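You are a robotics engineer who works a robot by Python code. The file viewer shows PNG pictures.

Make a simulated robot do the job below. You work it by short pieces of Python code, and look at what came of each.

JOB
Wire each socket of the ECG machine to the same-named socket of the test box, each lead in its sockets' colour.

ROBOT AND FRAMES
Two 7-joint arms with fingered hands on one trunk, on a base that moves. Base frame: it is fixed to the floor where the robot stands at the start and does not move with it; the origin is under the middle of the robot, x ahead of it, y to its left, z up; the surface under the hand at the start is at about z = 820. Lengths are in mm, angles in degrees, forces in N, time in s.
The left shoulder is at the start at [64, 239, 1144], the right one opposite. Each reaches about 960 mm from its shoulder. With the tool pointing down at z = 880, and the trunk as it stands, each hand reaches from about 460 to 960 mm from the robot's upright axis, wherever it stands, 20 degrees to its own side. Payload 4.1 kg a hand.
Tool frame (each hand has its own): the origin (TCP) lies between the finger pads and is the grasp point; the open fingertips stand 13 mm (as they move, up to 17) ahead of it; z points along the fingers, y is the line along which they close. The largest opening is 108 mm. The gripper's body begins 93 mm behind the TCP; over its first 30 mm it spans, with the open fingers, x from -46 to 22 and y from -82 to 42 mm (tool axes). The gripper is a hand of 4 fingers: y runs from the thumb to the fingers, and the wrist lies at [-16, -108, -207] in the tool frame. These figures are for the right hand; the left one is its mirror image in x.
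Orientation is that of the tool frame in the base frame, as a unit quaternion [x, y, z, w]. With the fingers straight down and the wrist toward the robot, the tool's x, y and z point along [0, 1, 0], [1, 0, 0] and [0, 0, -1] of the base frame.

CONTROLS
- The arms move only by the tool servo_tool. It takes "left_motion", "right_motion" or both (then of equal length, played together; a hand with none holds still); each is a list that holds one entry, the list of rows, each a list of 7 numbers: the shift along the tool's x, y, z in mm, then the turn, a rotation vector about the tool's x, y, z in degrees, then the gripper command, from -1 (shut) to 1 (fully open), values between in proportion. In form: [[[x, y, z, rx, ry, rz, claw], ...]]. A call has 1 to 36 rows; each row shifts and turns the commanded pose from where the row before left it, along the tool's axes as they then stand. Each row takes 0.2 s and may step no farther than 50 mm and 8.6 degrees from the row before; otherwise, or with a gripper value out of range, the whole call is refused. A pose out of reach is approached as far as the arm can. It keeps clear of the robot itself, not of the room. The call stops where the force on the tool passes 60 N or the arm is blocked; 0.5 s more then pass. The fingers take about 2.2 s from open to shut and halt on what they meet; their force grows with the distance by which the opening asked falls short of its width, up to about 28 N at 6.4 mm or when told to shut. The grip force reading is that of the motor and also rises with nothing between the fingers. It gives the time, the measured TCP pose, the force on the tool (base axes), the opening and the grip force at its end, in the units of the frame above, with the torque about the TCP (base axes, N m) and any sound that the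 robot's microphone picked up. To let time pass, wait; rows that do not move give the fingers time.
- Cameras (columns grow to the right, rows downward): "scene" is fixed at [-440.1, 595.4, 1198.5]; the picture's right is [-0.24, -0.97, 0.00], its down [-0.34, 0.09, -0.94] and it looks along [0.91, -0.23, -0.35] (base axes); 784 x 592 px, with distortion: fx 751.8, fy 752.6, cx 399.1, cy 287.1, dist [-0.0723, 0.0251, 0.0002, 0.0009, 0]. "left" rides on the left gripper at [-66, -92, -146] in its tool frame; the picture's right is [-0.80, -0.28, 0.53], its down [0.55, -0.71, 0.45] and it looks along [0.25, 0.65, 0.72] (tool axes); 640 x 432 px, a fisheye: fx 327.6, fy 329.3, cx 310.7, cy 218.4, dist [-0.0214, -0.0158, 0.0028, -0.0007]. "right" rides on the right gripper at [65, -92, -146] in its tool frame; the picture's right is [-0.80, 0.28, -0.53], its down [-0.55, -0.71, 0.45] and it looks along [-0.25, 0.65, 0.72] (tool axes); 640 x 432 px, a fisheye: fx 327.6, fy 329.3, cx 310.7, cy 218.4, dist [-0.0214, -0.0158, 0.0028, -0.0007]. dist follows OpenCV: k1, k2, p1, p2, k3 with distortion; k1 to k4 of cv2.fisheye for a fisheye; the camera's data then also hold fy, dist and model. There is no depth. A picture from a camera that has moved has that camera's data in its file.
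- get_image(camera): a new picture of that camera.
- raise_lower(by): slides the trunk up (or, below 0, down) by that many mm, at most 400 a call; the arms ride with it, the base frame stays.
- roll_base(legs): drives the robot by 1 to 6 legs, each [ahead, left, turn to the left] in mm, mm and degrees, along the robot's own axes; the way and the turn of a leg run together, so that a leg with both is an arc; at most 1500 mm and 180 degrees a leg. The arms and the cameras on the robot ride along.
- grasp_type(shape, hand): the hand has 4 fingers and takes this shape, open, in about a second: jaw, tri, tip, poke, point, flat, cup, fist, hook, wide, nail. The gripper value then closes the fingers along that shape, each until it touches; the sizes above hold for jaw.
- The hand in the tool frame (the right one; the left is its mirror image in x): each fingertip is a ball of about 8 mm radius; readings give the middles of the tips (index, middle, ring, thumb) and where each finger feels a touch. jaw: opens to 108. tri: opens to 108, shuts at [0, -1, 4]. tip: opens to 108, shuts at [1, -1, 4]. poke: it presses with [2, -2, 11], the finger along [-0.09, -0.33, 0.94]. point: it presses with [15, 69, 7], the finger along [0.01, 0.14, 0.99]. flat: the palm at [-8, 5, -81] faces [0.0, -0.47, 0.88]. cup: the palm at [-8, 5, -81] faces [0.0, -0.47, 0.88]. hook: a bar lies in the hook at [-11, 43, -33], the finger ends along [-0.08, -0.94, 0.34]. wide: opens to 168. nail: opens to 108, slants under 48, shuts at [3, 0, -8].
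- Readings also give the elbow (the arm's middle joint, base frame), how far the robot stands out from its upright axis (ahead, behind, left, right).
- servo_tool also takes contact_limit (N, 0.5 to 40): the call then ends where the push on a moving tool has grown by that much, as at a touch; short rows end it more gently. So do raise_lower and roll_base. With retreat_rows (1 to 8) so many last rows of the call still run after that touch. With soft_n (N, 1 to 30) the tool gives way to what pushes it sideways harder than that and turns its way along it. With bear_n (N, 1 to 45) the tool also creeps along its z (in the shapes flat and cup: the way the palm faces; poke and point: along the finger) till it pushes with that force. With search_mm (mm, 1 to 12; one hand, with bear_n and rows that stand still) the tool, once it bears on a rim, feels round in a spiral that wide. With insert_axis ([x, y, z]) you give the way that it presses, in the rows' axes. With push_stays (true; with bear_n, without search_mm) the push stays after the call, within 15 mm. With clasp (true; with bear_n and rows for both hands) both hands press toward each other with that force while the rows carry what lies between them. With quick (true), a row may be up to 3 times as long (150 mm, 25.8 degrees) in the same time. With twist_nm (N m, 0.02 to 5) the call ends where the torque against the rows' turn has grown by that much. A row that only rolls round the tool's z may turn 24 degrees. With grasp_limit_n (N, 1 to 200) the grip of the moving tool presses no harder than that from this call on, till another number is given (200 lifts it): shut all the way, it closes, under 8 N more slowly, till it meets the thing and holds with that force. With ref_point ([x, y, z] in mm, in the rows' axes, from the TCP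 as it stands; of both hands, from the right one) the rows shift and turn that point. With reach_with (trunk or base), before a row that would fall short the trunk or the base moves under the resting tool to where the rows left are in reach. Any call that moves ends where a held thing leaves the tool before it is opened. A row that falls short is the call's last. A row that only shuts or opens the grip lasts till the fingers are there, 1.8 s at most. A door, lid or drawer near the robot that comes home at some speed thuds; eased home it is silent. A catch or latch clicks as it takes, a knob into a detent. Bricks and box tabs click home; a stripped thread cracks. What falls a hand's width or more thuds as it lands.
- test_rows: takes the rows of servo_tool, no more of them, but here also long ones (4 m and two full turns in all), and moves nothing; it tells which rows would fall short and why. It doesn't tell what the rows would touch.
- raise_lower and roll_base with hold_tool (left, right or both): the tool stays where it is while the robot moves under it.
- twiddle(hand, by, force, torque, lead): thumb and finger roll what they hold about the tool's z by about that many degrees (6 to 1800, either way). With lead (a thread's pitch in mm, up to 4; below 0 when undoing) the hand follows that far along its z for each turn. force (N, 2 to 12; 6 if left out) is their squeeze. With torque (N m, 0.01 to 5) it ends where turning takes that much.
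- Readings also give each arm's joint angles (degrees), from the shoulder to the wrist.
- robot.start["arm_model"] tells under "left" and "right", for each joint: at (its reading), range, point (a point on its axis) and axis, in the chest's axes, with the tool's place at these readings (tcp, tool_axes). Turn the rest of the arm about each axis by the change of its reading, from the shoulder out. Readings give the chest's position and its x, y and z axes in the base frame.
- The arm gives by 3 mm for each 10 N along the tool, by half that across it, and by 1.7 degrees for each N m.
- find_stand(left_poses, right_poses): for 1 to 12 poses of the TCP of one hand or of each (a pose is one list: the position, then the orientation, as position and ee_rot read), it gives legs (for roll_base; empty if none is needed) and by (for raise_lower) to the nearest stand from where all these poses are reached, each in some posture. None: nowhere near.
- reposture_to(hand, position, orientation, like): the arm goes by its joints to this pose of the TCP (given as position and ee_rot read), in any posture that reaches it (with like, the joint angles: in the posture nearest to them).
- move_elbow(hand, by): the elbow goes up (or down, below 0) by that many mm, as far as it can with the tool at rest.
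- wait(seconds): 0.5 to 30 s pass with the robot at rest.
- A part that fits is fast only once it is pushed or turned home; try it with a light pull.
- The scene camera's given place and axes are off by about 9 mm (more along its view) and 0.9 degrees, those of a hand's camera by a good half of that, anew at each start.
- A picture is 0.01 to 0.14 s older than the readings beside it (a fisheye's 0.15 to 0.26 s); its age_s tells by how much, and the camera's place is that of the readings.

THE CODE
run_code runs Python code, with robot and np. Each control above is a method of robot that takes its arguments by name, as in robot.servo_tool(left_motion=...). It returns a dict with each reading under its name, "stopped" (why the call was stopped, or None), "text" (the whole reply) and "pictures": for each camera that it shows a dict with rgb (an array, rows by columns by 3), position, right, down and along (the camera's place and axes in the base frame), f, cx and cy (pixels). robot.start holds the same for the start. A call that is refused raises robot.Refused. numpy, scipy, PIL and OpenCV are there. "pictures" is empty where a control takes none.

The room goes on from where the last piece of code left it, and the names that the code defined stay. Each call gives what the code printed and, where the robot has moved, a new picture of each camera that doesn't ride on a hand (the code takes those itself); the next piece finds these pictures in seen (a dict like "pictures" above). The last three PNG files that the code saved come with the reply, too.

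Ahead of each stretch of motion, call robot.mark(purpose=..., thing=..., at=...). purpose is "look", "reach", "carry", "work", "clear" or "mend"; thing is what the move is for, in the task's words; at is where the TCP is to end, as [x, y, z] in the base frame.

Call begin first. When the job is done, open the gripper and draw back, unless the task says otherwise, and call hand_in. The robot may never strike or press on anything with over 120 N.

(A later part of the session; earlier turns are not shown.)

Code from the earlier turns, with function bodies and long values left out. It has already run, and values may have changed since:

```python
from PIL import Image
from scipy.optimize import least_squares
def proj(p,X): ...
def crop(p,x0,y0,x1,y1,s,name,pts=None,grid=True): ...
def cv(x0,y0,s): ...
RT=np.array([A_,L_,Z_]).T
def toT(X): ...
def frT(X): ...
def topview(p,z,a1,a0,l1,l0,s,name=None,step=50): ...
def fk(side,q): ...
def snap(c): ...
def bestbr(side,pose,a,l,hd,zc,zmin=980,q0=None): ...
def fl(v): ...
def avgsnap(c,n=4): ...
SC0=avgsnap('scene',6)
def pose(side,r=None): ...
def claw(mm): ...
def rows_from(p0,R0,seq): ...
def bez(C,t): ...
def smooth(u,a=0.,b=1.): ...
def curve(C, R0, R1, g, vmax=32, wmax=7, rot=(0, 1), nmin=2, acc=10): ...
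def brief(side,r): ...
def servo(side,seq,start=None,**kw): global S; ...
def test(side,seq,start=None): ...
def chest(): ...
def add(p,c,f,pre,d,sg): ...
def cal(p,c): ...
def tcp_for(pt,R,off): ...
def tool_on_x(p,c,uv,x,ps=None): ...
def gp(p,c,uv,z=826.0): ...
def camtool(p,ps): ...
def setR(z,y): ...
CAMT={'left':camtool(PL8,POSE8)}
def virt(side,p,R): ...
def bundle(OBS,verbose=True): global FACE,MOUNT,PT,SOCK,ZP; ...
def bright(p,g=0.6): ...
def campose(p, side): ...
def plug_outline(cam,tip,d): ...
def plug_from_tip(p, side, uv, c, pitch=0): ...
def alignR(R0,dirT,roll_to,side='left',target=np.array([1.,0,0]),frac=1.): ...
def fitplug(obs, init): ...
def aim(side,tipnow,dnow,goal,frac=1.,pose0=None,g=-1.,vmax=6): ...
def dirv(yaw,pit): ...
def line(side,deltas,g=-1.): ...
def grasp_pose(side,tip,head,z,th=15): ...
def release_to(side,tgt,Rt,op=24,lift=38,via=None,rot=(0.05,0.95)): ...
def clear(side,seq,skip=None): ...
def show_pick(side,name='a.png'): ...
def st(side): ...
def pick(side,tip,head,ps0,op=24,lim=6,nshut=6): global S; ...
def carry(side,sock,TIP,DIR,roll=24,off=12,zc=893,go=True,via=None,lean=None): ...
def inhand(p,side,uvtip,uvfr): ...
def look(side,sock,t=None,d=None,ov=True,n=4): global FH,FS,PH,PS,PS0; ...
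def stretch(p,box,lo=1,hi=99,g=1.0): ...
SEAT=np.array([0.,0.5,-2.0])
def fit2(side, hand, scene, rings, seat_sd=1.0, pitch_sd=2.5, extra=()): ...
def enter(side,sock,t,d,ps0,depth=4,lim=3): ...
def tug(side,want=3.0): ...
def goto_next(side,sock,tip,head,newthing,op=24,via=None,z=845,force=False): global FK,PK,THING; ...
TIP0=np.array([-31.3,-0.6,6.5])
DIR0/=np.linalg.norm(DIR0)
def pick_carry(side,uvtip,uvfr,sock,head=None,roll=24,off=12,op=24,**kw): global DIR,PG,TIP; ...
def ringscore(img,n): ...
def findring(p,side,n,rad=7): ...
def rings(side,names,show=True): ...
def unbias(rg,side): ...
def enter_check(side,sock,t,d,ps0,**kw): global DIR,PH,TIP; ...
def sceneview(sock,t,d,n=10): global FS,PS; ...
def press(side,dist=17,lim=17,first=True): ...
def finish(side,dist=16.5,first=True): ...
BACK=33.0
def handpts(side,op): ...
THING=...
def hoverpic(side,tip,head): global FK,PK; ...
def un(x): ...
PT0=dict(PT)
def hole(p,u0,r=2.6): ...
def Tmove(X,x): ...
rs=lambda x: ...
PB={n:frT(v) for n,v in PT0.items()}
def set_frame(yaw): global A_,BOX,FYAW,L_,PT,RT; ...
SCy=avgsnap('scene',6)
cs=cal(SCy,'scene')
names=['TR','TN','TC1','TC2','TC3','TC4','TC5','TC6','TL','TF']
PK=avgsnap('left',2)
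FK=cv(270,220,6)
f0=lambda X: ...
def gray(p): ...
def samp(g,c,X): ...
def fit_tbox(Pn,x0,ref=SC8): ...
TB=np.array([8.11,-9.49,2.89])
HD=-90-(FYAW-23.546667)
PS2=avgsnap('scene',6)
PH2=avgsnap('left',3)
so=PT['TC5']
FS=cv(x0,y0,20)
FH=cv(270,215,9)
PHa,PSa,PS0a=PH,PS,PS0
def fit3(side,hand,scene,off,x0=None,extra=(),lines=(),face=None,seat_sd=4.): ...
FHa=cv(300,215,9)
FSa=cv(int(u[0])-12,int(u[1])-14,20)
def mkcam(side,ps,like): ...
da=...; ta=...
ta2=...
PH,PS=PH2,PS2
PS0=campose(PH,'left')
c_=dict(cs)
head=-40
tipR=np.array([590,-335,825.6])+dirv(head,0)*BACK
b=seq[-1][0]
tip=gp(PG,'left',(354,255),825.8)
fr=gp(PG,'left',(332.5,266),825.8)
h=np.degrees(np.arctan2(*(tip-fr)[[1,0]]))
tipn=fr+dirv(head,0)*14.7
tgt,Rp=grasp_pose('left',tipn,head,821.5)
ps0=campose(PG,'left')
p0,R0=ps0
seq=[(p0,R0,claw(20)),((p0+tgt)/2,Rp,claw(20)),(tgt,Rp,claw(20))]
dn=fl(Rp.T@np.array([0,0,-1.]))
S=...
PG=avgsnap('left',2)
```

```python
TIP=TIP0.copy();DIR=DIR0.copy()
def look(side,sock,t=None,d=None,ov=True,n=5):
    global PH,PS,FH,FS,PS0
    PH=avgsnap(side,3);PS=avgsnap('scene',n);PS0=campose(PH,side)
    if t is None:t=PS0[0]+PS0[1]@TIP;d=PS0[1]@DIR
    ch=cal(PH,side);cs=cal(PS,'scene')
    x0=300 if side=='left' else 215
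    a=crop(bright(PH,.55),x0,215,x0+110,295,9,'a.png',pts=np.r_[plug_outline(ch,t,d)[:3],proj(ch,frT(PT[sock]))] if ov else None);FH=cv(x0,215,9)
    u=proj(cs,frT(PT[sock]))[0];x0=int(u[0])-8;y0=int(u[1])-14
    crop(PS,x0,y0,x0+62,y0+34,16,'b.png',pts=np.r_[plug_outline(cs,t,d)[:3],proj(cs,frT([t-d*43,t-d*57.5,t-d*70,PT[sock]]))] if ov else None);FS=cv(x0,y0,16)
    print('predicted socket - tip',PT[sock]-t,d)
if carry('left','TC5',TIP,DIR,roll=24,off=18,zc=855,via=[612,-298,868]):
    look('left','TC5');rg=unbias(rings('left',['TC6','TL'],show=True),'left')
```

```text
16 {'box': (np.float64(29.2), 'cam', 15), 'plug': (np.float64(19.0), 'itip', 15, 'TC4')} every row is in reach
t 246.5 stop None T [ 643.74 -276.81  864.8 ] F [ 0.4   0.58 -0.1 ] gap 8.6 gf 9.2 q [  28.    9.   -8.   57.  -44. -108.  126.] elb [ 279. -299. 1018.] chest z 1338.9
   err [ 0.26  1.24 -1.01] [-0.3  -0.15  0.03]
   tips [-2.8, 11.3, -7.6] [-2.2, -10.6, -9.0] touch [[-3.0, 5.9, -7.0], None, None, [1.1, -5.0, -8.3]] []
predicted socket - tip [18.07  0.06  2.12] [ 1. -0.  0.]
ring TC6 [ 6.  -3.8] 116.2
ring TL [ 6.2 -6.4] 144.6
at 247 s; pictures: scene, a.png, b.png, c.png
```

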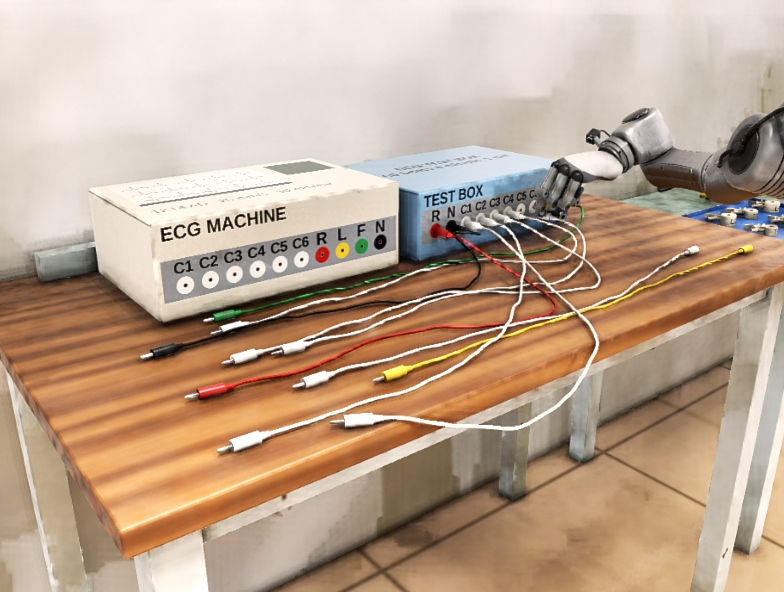

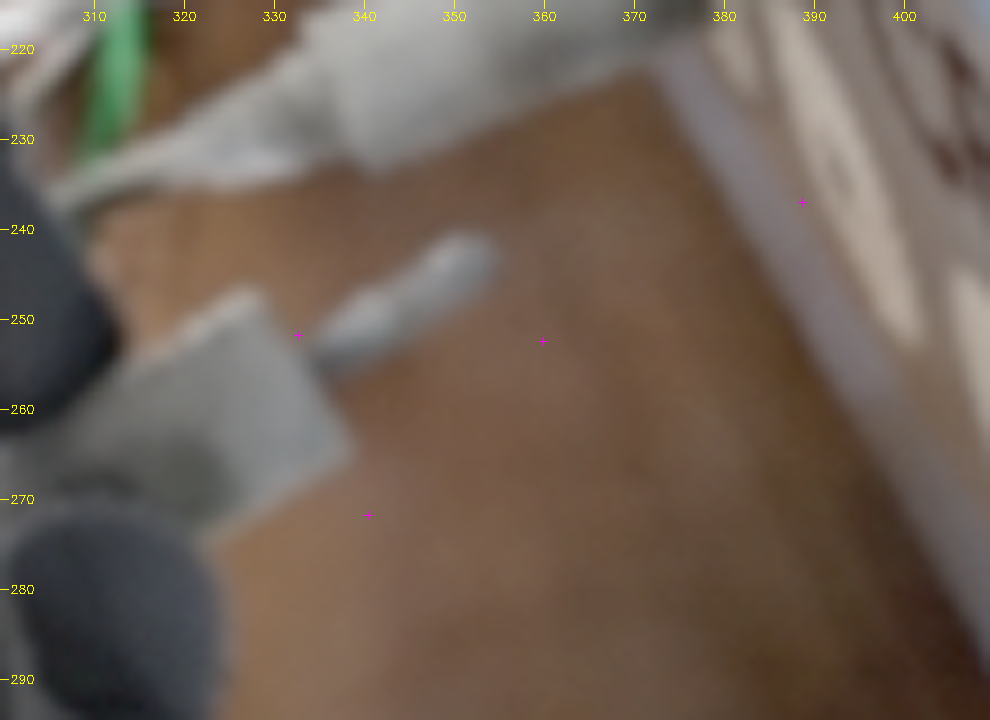

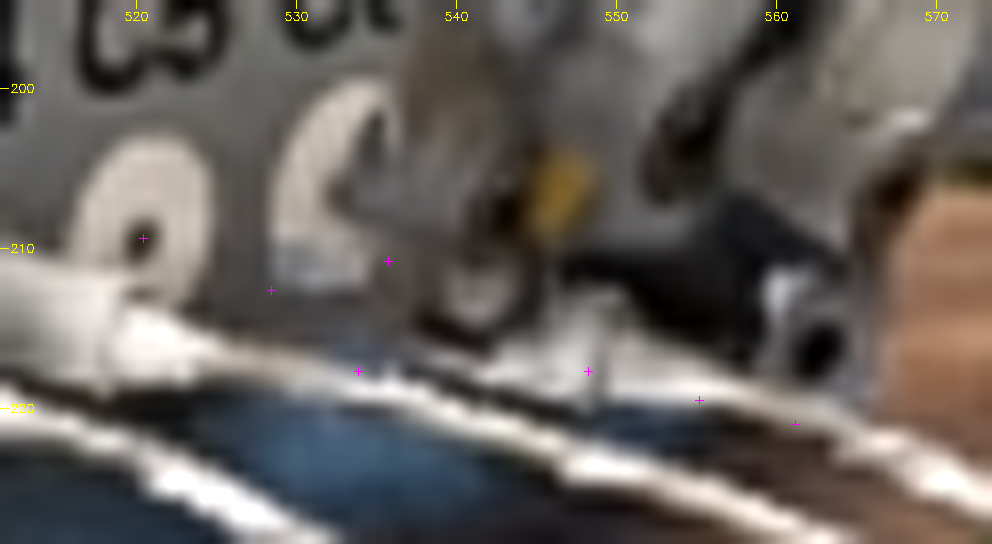

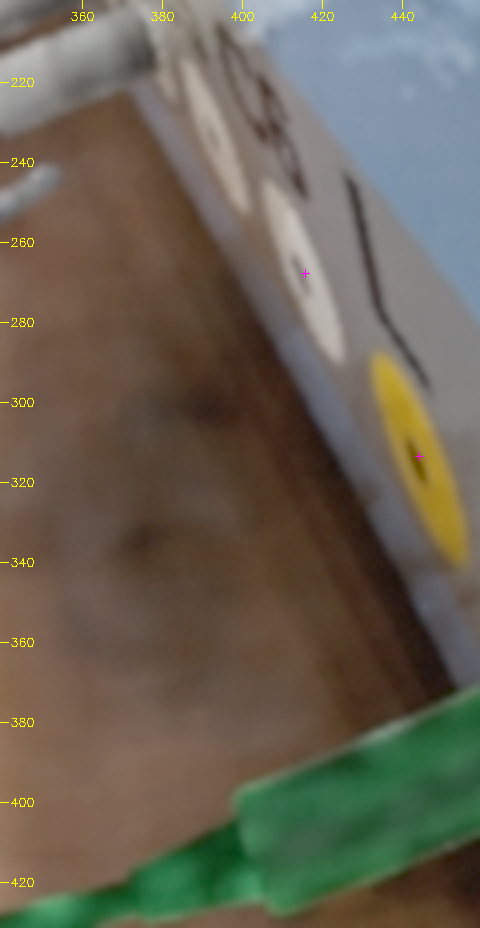

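```python
def fit4(side,hand,scene,rings,lines=(),extra=(),off0=None,off_sd=1.5,seat_sd=1.5,pitch_sd=8,quiet=False):
    ch=cal(PH,side);p0,R0=PS0;sg=1 if side=='left' else -1
    if off0 is None:off0=OFF0[side]
    def un(x):
        c=dict(ch);c['position']=ch['position']+frT(x[5:8]);return x[:3],dirv(x[3],x[4]),c
    def rs(x):
        t,d,c=un(x);r=[]
        for s,uv,w in hand:r.append((proj(c,frT(t-d*s))[0]-uv)/w)
        for s,uv,w in scene:r.append((proj(cs,frT(t-d*s))[0]-uv)/w)
        for cam,s,uv,w in extra:r.append((proj(cam,frT(t-d*s))[0]-uv)/w)
        for cam,uv,w in lines:
            cc=c if isinstance(cam,str) and cam=='hand' else cs if isinstance(cam,str) else cam
            a,b=proj(cc,frT([t,t-d*43]));e=(a-b)/np.linalg.norm(a-b);r.append([(e[0]*(uv[1]-b[1])-e[1]*(uv[0]-b[0]))/w])
        for n,uv in rings.items():r.append((proj(c,frT(PT[n]))[0]-uv)/0.7)
        r.append((x[5:8]-off0)/off_sd)
        tt=R0.T@(t-p0-x[5:8]);dt=R0.T@d;q=tt-dt*(tt[0]/dt[0])
        r.append((q[1:]-SEAT[1:])/seat_sd);r.append([(np.degrees(np.arctan2(dt[2],abs(dt[0])))-15)/pitch_sd])
        return np.concatenate(r)
    s=least_squares(rs,np.r_[p0+R0@TIP,0,0,0,0,0]);t,d,c=un(s.x);sd=np.sqrt(np.diag(np.linalg.inv(s.jac.T@s.jac)))
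    pp=p0+s.x[5:8];tt=R0.T@(t-pp);dt=R0.T@d
    if not quiet:print('tip',t,'yaw,pitch',s.x[3:5],'cam off',s.x[5:8],'sd',sd[:5],'\nres',rs(s.x).round(1),'\nin tool',tt,dt,'seat',tt-dt*(tt[0]/dt[0]))
    return t,d,(pp,R0)
OFF0={'left':np.array([-2.3,-1.3,-0.7]),'right':np.zeros(3)}
rg['TC5']=FH(840,172)
t,d,ps0=fit4('left',[(0,FH(492,248),.8),(14.7,FH(306,367),.5)],[(43,FS(605,345),.5),(57.5,FS(720,385),.7)],rg,lines=[('scene',FS(305,261),.4)])
print(PT['TC5']-t)
def showfit(sock,t,d):
    u=proj(cs,frT(PT[sock]))[0];x0=int(u[0])-8;y0=int(u[1])-14
    crop(bright(PS,.7),x0,y0,x0+62,y0+34,16,'b.png',pts=np.r_[plug_outline(cs,t,d)[:3],proj(cs,frT([t-d*43+[0,0,6],t-d*43-[0,0,6],t-d*57.5,t-d*70,PT[sock]]))])
showfit('TC5',t,d)
```

```text
tip [ 672.49 -275.59  870.62] yaw,pitch [5.2  4.09] cam off [-3.01 -1.66  0.39] sd [0.33 0.9  0.53 1.82 1.05] 
res [ 2.5  0.4 -0.9 -1.   1.6  1.6  1.3  0.7  0.2 -0.6 -0.6 -0.   1.1 -0.   0.6 -0.5 -0.2  0.7  1.5 -1.  -0.2] 
in tool [-32.37   4.86   4.28] [-0.97  0.06  0.23] seat [ 0.    2.79 -3.47]
[20.89 -2.31 -2.7 ]
at 247 s; pictures: b.png
```

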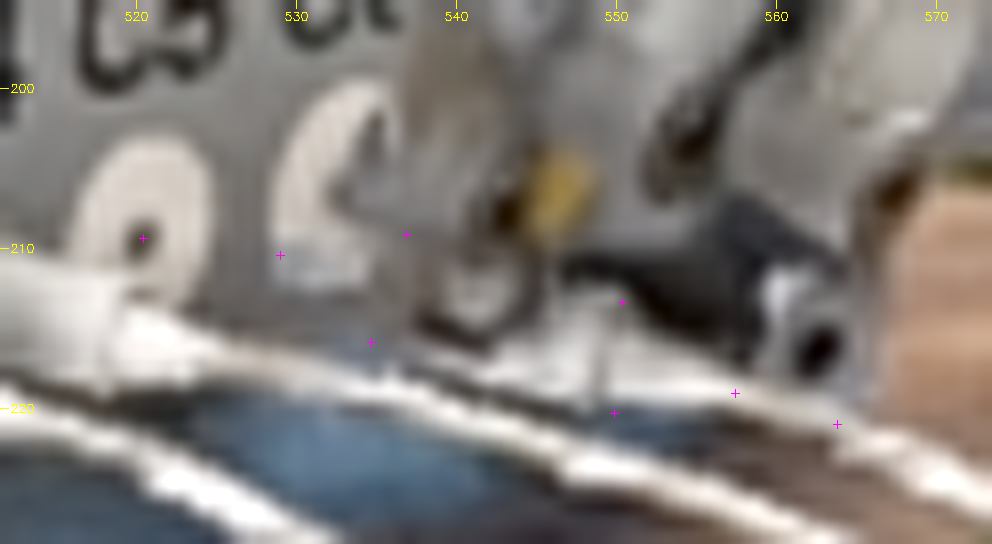

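```python
def close_in(side,sock,t,d,ps0,gap=9):
    global TIP,DIR
    seq=aim(side,t,d,PT[sock]-[gap,0,0],pose0=ps0,vmax=5)
    robot.mark(purpose="work",thing=THING+" into socket "+sock[1:],at=fl(frT(seq[-1][0]+[gap+15,0,0])))
    servo(side,seq,start=ps0);st(side)
    TIP=ps0[1].T@(t-ps0[0]);DIR=ps0[1].T@d
    return seq[-1][:2]
PSN=close_in('left','TC5',t,d,ps0,gap=9.5)
look('left','TC5',PT['TC5']-[9.5,0,0],np.array([1.,0,0]))
print(PS0[0]-PSN[0])
```

```text
t 247.8 stop None T [ 653.44 -275.48  863.  ] F [-0.8  -0.05 -0.1 ] gap 8.6 gf 10.6 q [  28.   11.   -9.   58.  -43. -105.  119.] elb [ 284. -290. 1020.] chest z 1338.9
   err [ 2.28  3.66 -0.69] [-0.08 -0.14 -0.04]
   tips [-2.8, 11.3, -7.6] [-2.2, -10.6, -9.0] touch [[-3.1, 6.2, -7.6], None, None, [-0.2, -4.1, -8.0]] []
predicted socket - tip [9.5 0.  0. ] [1. 0. 0.]
[ 2.44  4.03 -0.51]
at 248 s; pictures: scene, a.png, b.png
```

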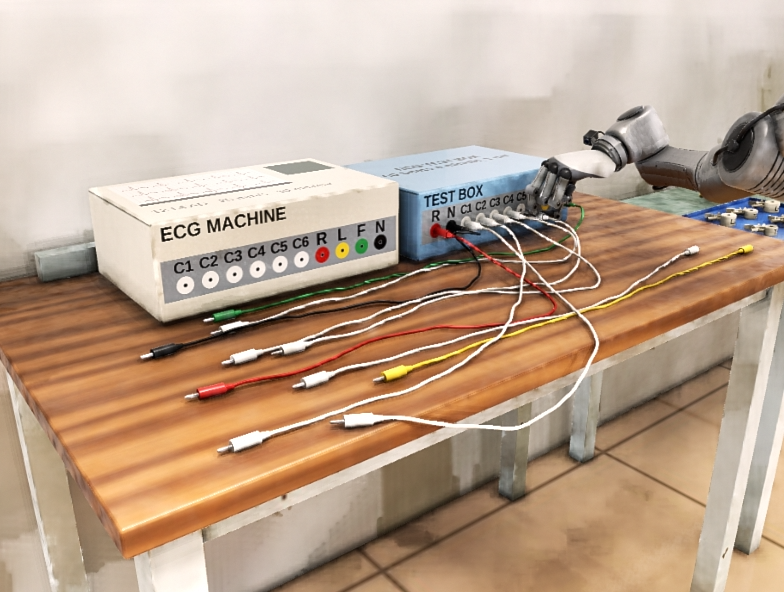

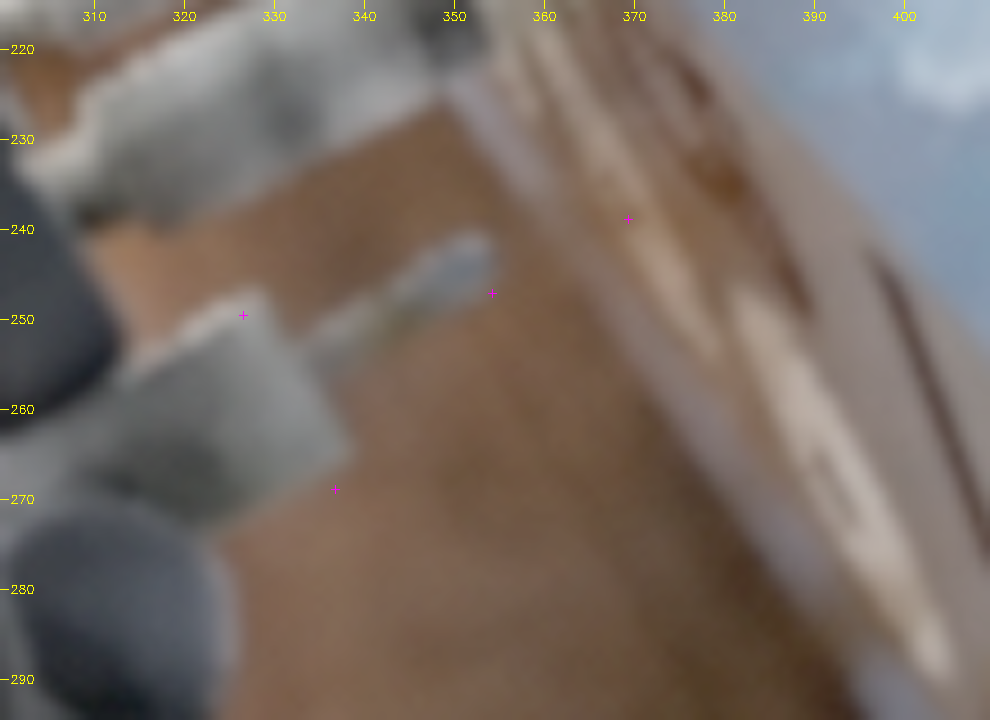

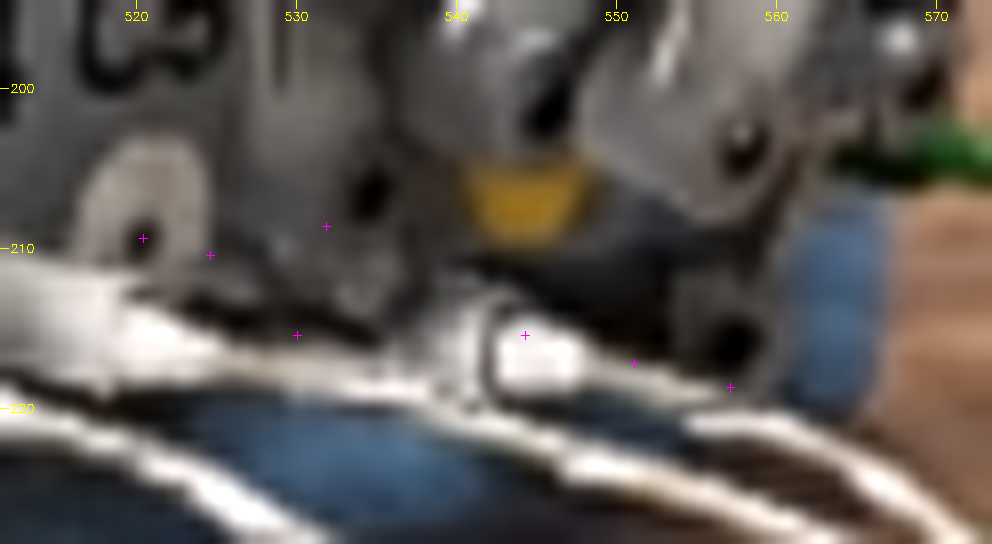

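```python
rg=unbias(rings('left',['TC6','TL'],show=True),'left');print(rg['TC6'],FH(836,490))
rg['TC6']=FH(836,490)
for L_w in [.4,3]:
    t,d,ps0=fit4('left',[(0,FH(494,246),1.0),(14.7,FH(306,367),.5)],[(42.5,FS(490,348),.5)],rg,lines=[('scene',FS(230,280),L_w),('scene',FS(640,378),.4)],off0=np.array([-2.7,-1.5,-0.2]))
    print(PT['TC5']-t)
showfit('TC5',t,d)
u=proj(cs,frT(PT['TC5']))[0];crop(bright(PS,.6),u[0]-6,u[1]-8,u[0]+26,u[1]+12,30,'a.png',pts=plug_outline(cs,t,d)[:3])
```

```text
ring TC6 [ 0.8 -2. ] 92.4
ring TL [-0.8 -5.2] 117.5
[393.35 270.09] [392.44 269.  ]
tip [ 685.83 -274.08  866.64] yaw,pitch [4.41 0.67] cam off [-0.48 -2.45  0.13] sd [0.34 1.06 0.58 2.25 0.97] 
res [ 1.1 -0.1 -0.3 -0.2  1.4 -0.1  0.4  0.4 -0.  -0.5  0.2  0.8  1.5 -0.6  0.2  1.  -0.3 -0. ] 
in tool [-31.86   6.59   5.93] [-0.96  0.14  0.25] seat [ 0.   2.  -2.4]
[ 7.55 -3.82  1.28]
tip [ 685.81 -271.37  864.89] yaw,pitch [ 8.16 -0.95] cam off [-0.42 -2.11 -0.24] sd [0.34 2.3  1.48 3.63 1.59] 
res [ 0.7 -0.1 -0.1 -0.2  1.1  0.5  0.5 -0.  -0.1 -0.7  0.2  0.8  1.5 -0.4 -0.   1.   0.1  0.3] 
in tool [-31.16   8.19   8.04] [-0.94  0.19  0.3 ] seat [ 0.    2.01 -1.9 ]
[ 7.57 -6.53  3.03]
at 248 s; pictures: c.png, b.png, a.png
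```

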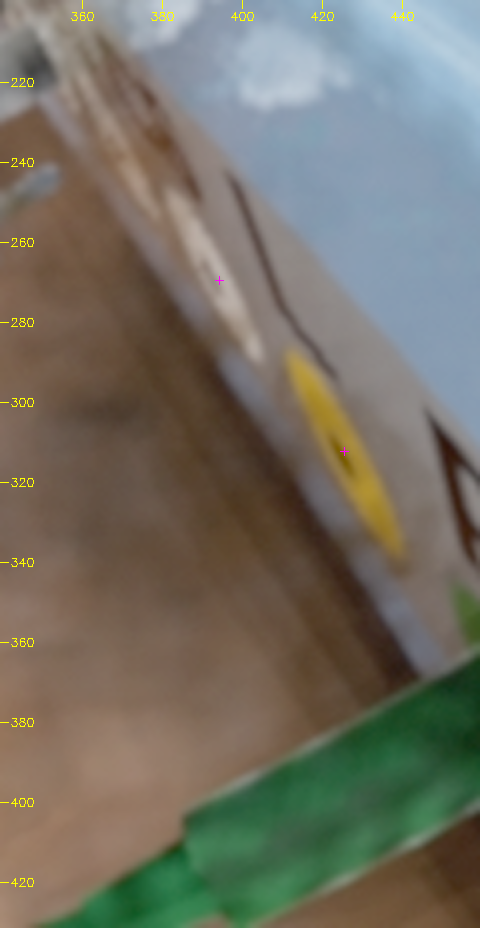

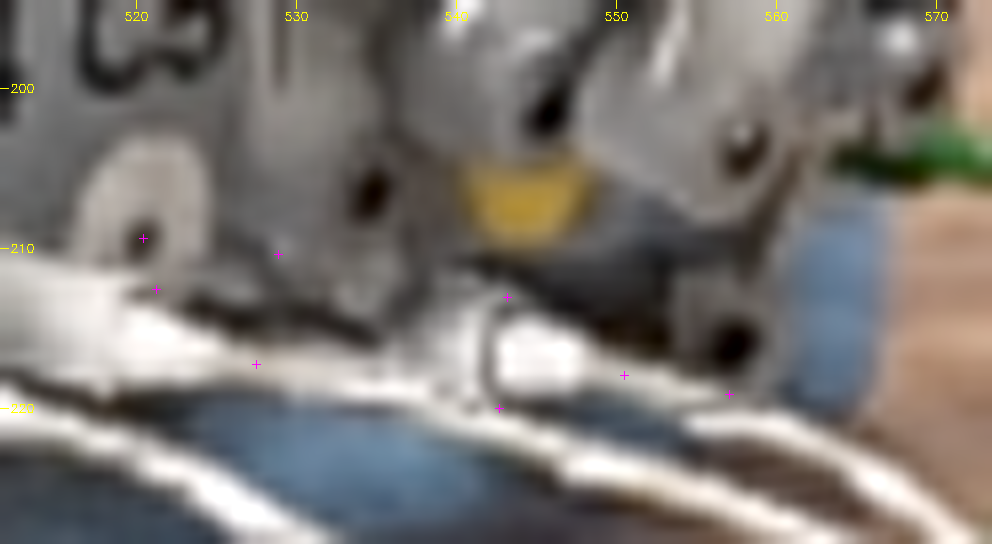

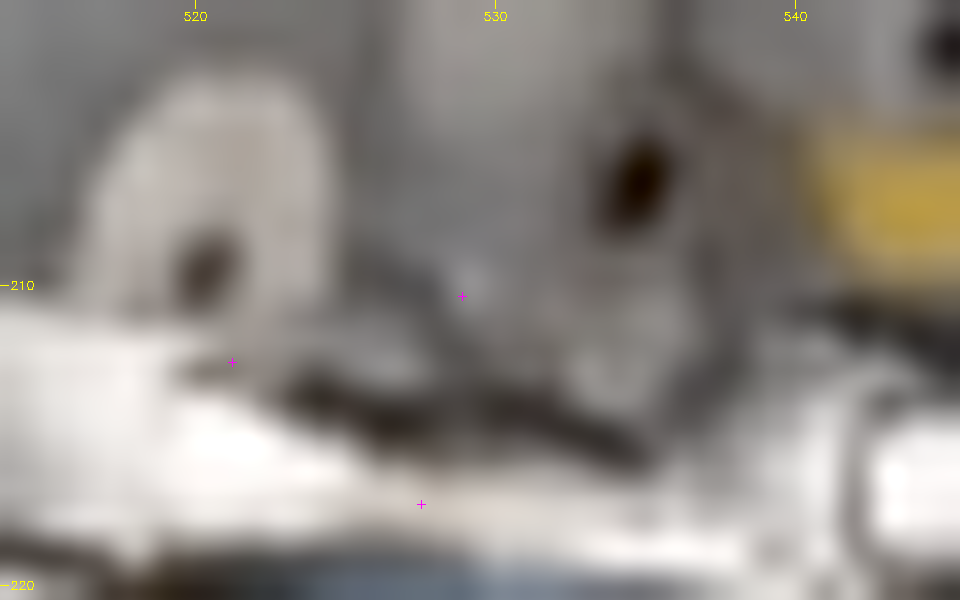

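```python
t=PT['TC5']-np.array([7.55,-3.4,1.1]);d=dirv(3.8,1)
enter_check('left','TC5',t,d,ps0,depth=4.0)
PS2=avgsnap('scene',5);u=proj(cs,frT(PT['TC5']))[0];so=PT['TC5']
crop(bright(PS2,.7),u[0]-8,u[1]-12,u[0]+42,u[1]+16,18,'b.png',pts=proj(cs,frT([so,so-[38.5,0,6],so-[38.5,0,-6],so-[53,0,0]])))
```

```text
t 249.5 stop None T [ 665.43 -277.64  864.4 ] F [-0.05  0.13  0.2 ] gap 8.6 gf 10.5 q [  28.   12.  -10.   57.  -42. -102.  116.] elb [ 290. -289. 1022.] chest z 1338.9
   err [ 0.87  0.81 -0.21] [0.22 0.21 0.41]
   tips [-2.8, 11.3, -7.6] [-2.2, -10.6, -9.0] touch [[-3.2, 7.5, -7.3], None, None, [-0.3, -5.2, -8.2]] []
at 250 s; pictures: scene, a.png, b.png
```

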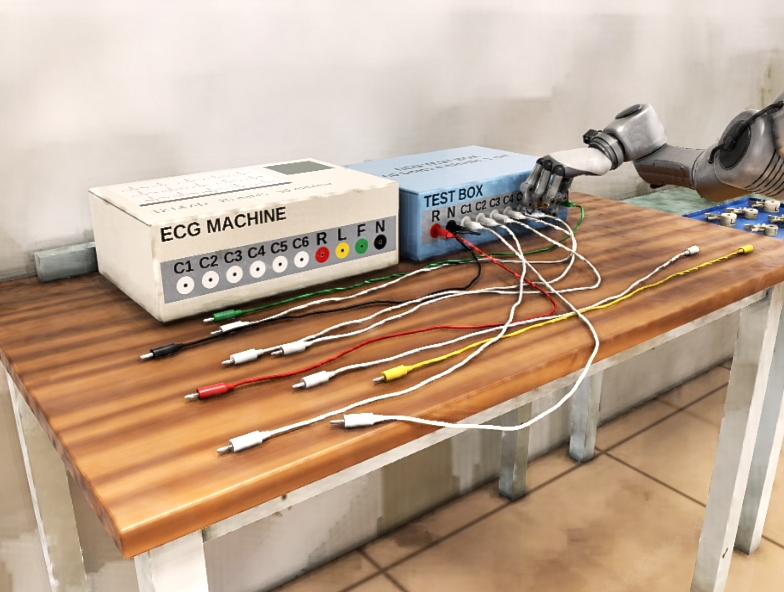

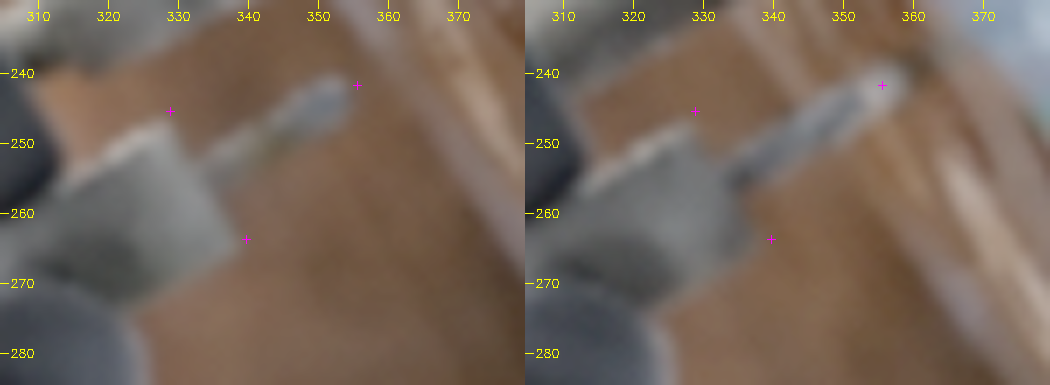

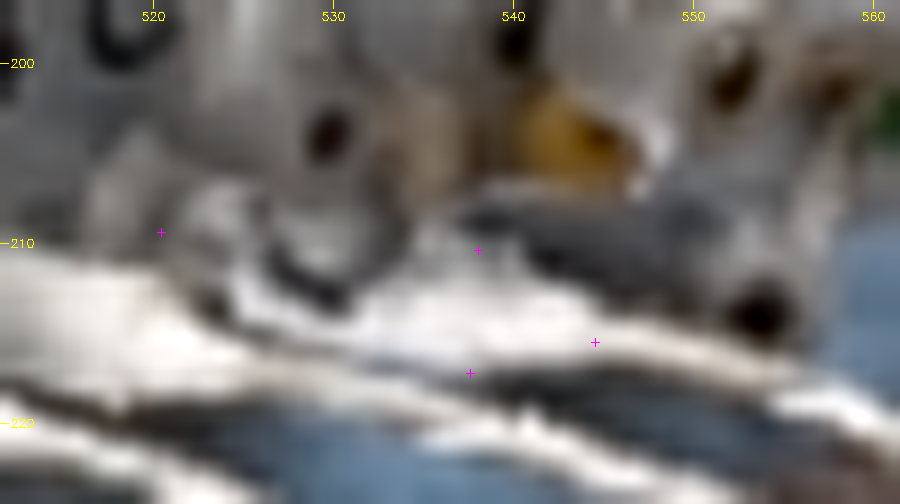

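```python
ok=finish('left',dist=18.5);print(ok)
PS2=avgsnap('scene',4);crop(bright(PS2,.7),u[0]-28,u[1]-16,u[0]+42,u[1]+20,13,'b.png',pts=proj(cs,frT([so,so-[28.3,0,6],so-[28.3,0,-6],so-[43,0,0]])))
c_=dict(cs);c_['rgb']=PS2['rgb'];topview(c_,825.6,600,330,-250,-600,2.5,'a.png')
```

```text
t 252.2 stop None T [ 680.32 -276.2   866.4 ] F [-15.3    2.45   0.6 ] gap 6.3 gf 20.1 q [  31.   12.   -9.   53.  -41. -101.  118.] elb [ 303. -295. 1035.] chest z 1339.3
   err [-3.61  1.44  2.  ] [ 0.09 -0.09  0.24]
   tips [-2.8, 11.3, -7.6] [-2.5, -10.1, -9.3] touch [[-2.7, 5.7, -6.1], None, None, [1.3, -4.3, -5.3]] ['heard: snap']
t 253.5 stop None T [ 678.62 -276.47  866.3 ] F [2.58 2.74 1.5 ] gap 5.1 gf 20.0 q [  30.   12.   -9.   54.  -42. -101.  117.] elb [ 298. -292. 1033.] chest z 1338.4
   err [ 6.04 -0.27 -0.1 ] [-0.18 -0.14 -0.18]
   tips [-2.8, 11.3, -7.6] [-2.5, -10.1, -9.3] touch [[-2.8, 7.9, -6.1], None, None, [1.3, -3.5, -4.3]] []
   mean [1.25 2.36 1.29]
pull 1.2489143936565898 moved 1.6985202361713618
True
at 254 s; pictures: scene, b.png, a.png
```

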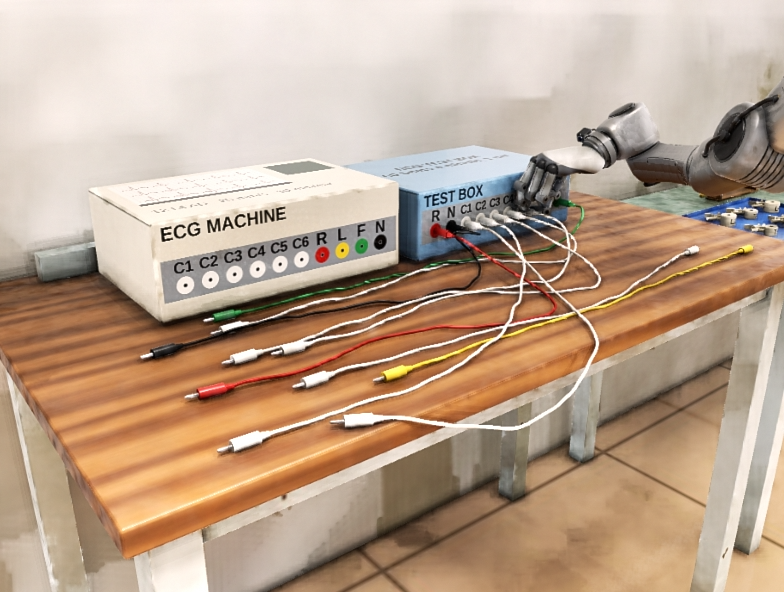

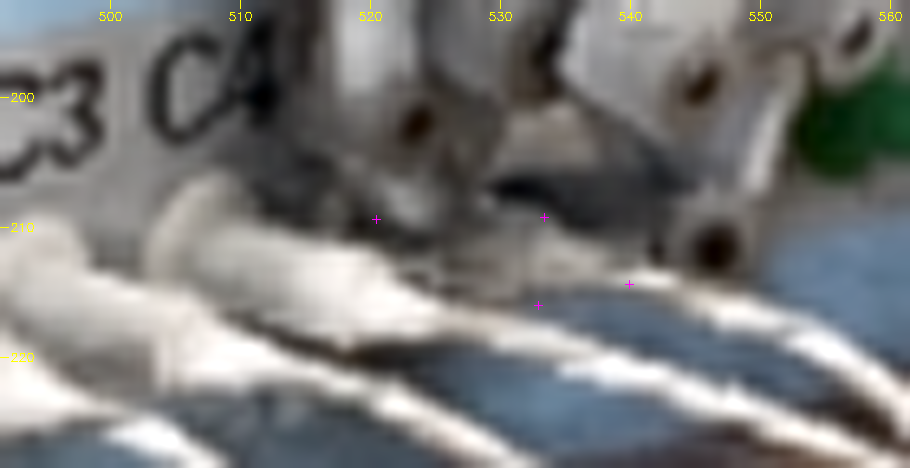

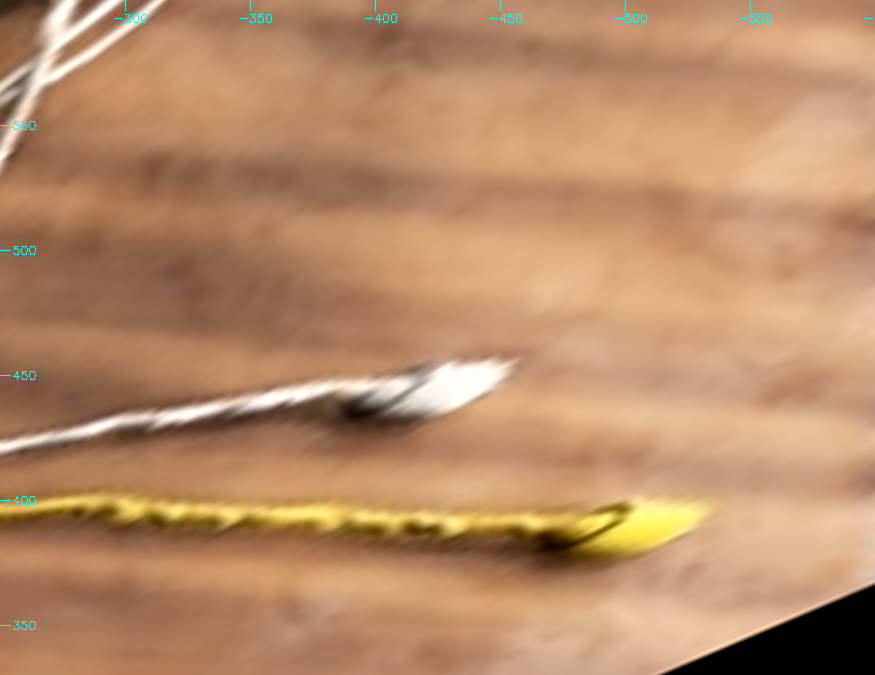

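```python
print(PT['tw4'],PT['ty'])
tipn=np.array([PT['tw4'][0]+1,PT['tw4'][1]+2,825.6])
print(goto_next('left','TC5',tipn,-90,"white lead's plug"))
```

```text
[ 443.64 -457.29  825.64] [ 386.3  -530.19  825.64]
23 {'box': (np.float64(-0.2), 'iPIP', 2), 'plug': (np.float64(8.6), 'itip', 0, 'TC4')} every row is in reach
t 255.0 stop None T [ 673.36 -281.23  877.6 ] F [-0.8  -0.49  0.2 ] gap 23.6 gf 0.1 q [  30.   12.   -9.   57.  -42. -103.  115.] elb [ 296. -288. 1029.] chest z 1338.3
   err [-3.12  0.35 -1.3 ] [ 0.03  0.04 -0.22]
t 259.2 stop None T [ 441.09 -422.78  846.  ] F [0.58 0.05 0.5 ] gap 23.9 gf 0.1 q [ -8.  22. -28. 120.  -9. -71.  66.] elb [ 106. -110.  980.] chest z 1339.1
   err [-3.55 -0.23  1.  ] [ 0.12  0.21 -0.19]
True
at 259 s; pictures: scene, a.png, b.png
```

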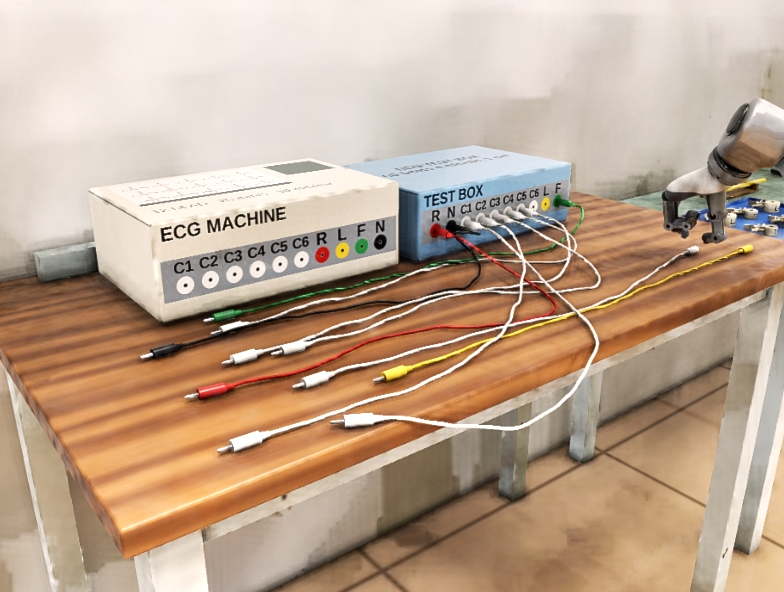

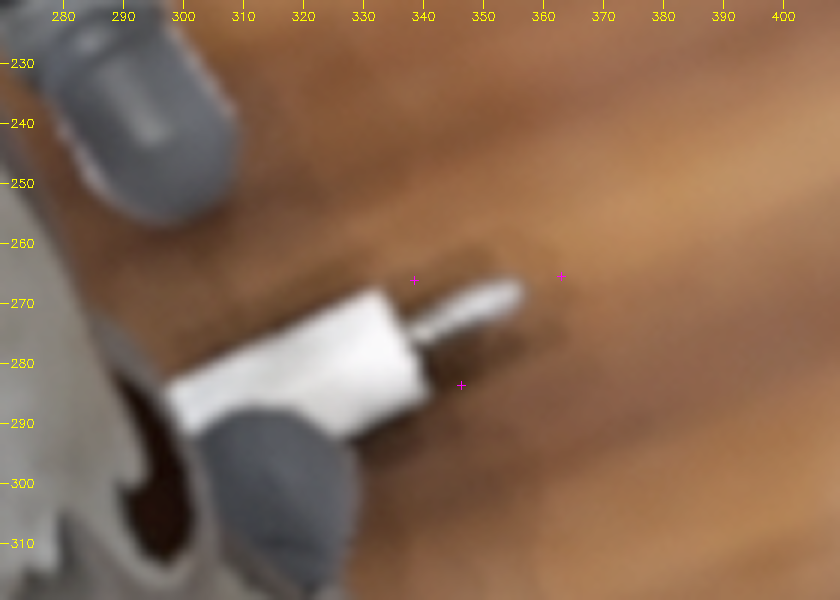

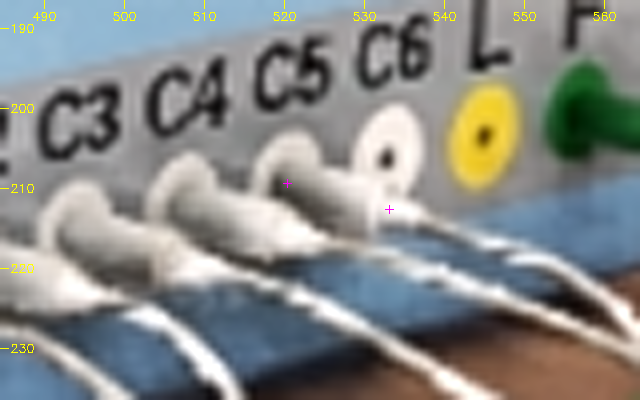

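```python
def update_tbox():
    global TB,HD,SCy
    SCy=avgsnap('scene',5);X=fit_tbox(SCy,TB,SC0);print('box change',X-TB);TB=X
    for n in names:PB[n]=f0(Tmove(PT0[n],TB))
    set_frame(23.546667+TB[2]-0.06);HD=-90-(FYAW-23.546667)
update_tbox()
def pick_carry(side,uvtip,uvfr,sock,head=None,roll=24,off=12,op=24,lim=10,**kw):
    global TIP,DIR,PG
    tip=gp(PK,side,uvtip,825.6);fr=gp(PK,side,uvfr,825.6);h=np.degrees(np.arctan2(*(tip-fr)[[1,0]]));print(tip,fr,h)
    if head is None:head=h
    tip=fr+dirv(head,0)*14.7
    pick(side,tip,head,campose(PK,side),op=op,lim=lim)
    PG=avgsnap(side,2);x0=280 if side=='left' else 245
    crop(bright(PG,.8),x0,225,x0+100,295,5,'c.png')
    ok=6.0<S[side+'_finger_gap']<10.8 and S[side+'_grasp_force']>2.5
    sg=np.array([1,1,1.]) if side=='left' else np.array([-1,1,1.])
    TIP=TIP0*sg;DIR=DIR0*sg
    if ok and carry(side,sock,TIP,DIR,roll=roll,off=off,**kw):look(side,sock)
tip=gp(PK,'left',FK(521,290),825.6);fr=gp(PK,'left',FK(403,343),825.6);h=np.degrees(np.arctan2(*(tip-fr)[[1,0]]));print(h)
e=[gp(PK,'left',FK(*q),829) for q in [(168,385),(378,290)]];h2=np.degrees(np.arctan2(*(e[1]-e[0])[[1,0]]));print(h2)
pick_carry('left',FK(521,290),FK(403,343),'TC6',head=(h+h2)/2,off=16)
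```

```text
[ 8.1  -9.49  2.89  0.93] 6.672823587328477 21.23632591393951 [0.06 0.06 0.02 0.01]
box change [-0.01  0.    0.  ]
-90.4936402441896
-89.64526683242752
[ 445.05 -450.98  825.6 ] [ 445.17 -437.62  825.6 ] -90.4936402441896
t 260.4 stop None T [ 445.97 -417.2   821.3 ] F [ 1.65 -0.04  4.1 ] gap 24.4 gf 0.1 q [ -8.  22. -27. 115. -10. -67.  66.] elb [ 100. -109.  977.] chest z 1339.2
   err [ 0.78  2.38 -0.2 ] [0.02 0.18 0.13]
t 263.5 stop None T [ 445.43 -418.72  818.9 ] F [0.8  0.72 3.4 ] gap 9.5 gf 10.4 q [ -8.  22. -27. 115. -10. -66.  66.] elb [  98. -112.  979.] chest z 1339.2
   tips [-3.7, 10.4, -8.2] [-2.4, -12.1, -10.2] touch [[-1.7, 5.7, -5.9], None, None, [-1.6, -5.0, -8.2]] []
26 {'box': (np.float64(37.8), 'tIP1', 25), 'plug': (np.float64(18.1), 'itip', 25, 'TC5')} every row is in reach
t 269.2 stop None T [ 643.3  -313.04  865.9 ] F [ 0.31  0.4  -1.3 ] gap 5.8 gf 4.5 q [  32.    6.   -7.   51.  -47. -107.  127.] elb [ 286. -330. 1032.] chest z 1339.8
   err [-2.16 -0.89  0.09] [ 0.09  0.   -0.  ]
   tips [-3.7, 10.4, -8.2] [-1.6, -10.9, -9.0] touch [[-0.8, 5.1, -5.5], None, None, [-0.3, -4.7, -4.1]] []
predicted socket - tip [17.39 -0.58  0.27] [ 1. -0. -0.]
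at 269 s; pictures: scene, c.png, a.png, b.png
```

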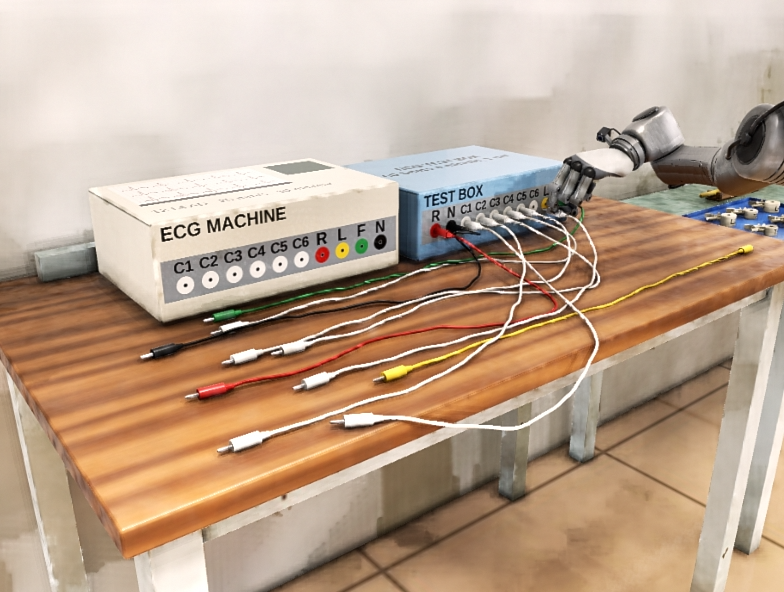

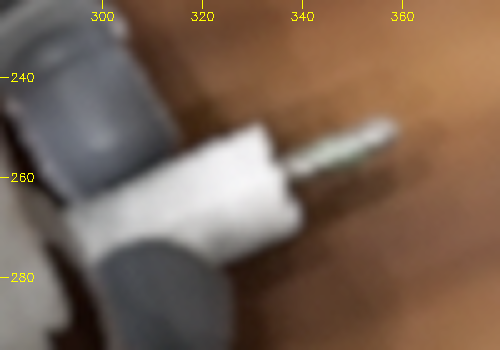

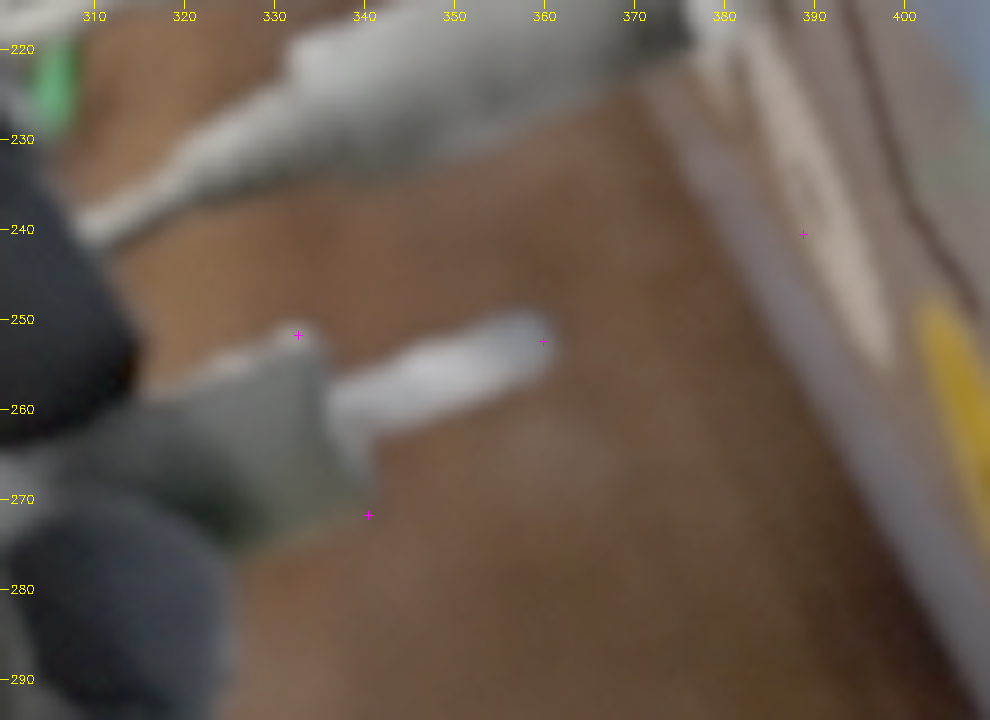

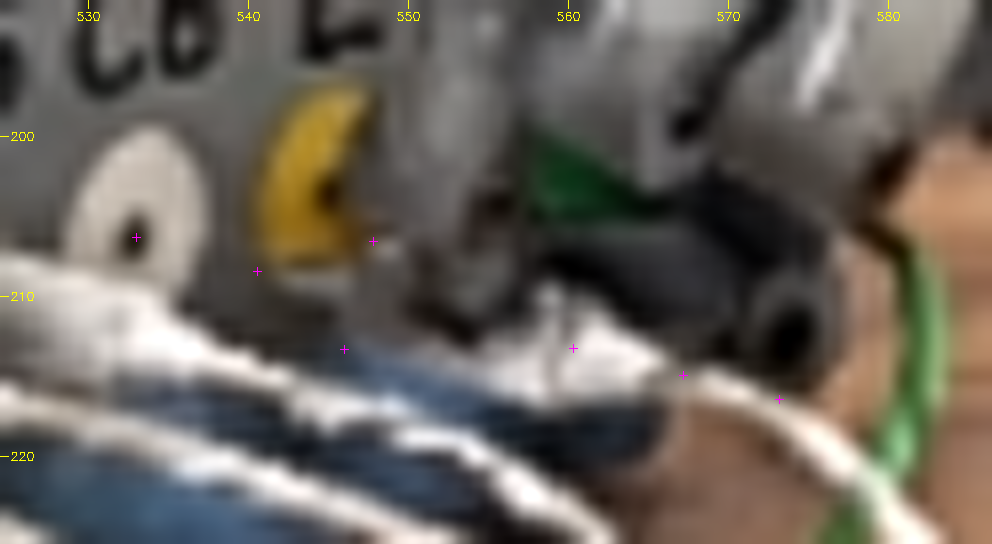

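```python
rg=unbias(rings('left',['TL'],show=True),'left')
rg['TC6']=FH(806,195)
t,d,ps0=fit4('left',[(0,FH(556,341),1.0),(14.7,FH(340,416),.5)],[(42.5,FS(562,345),.5)],rg,lines=[('scene',FS(315,281),.5),('scene',FS(700,383),.4)])
print(PT['TC6']-t)
t_,d_,_=fit4('left',[(0,FH(556,341),1.0),(14.7,FH(340,416),.5)],[(42.5,FS(562,345),.5)],rg,lines=[('scene',FS(700,383),.4)],quiet=True)
print(PT['TC6']-t_,d_)
showfit('TC6',t,d)
```

```text
ring TL [ 1.8 -5.4] 97.4
tip [ 675.97 -314.85  867.02] yaw,pitch [-4.75 -0.78] cam off [-1.24 -1.48 -1.4 ] sd [0.38 1.12 0.67 2.08 1.  ] 
res [ 1.  -0.2 -0.3  0.1  0.7  0.4  0.1  0.1 -0.2  0.1  0.3  0.3  0.7 -0.1 -0.5  1.2 -0.4 -0.2] 
in tool [-32.81  -2.11   5.35] [-0.96 -0.13  0.24] seat [ 0.    2.28 -2.67]
[17.39  2.84  0.9 ]
[17.38  2.44  1.17] [ 1.   -0.07 -0.02]
at 269 s; pictures: c.png, b.png
```

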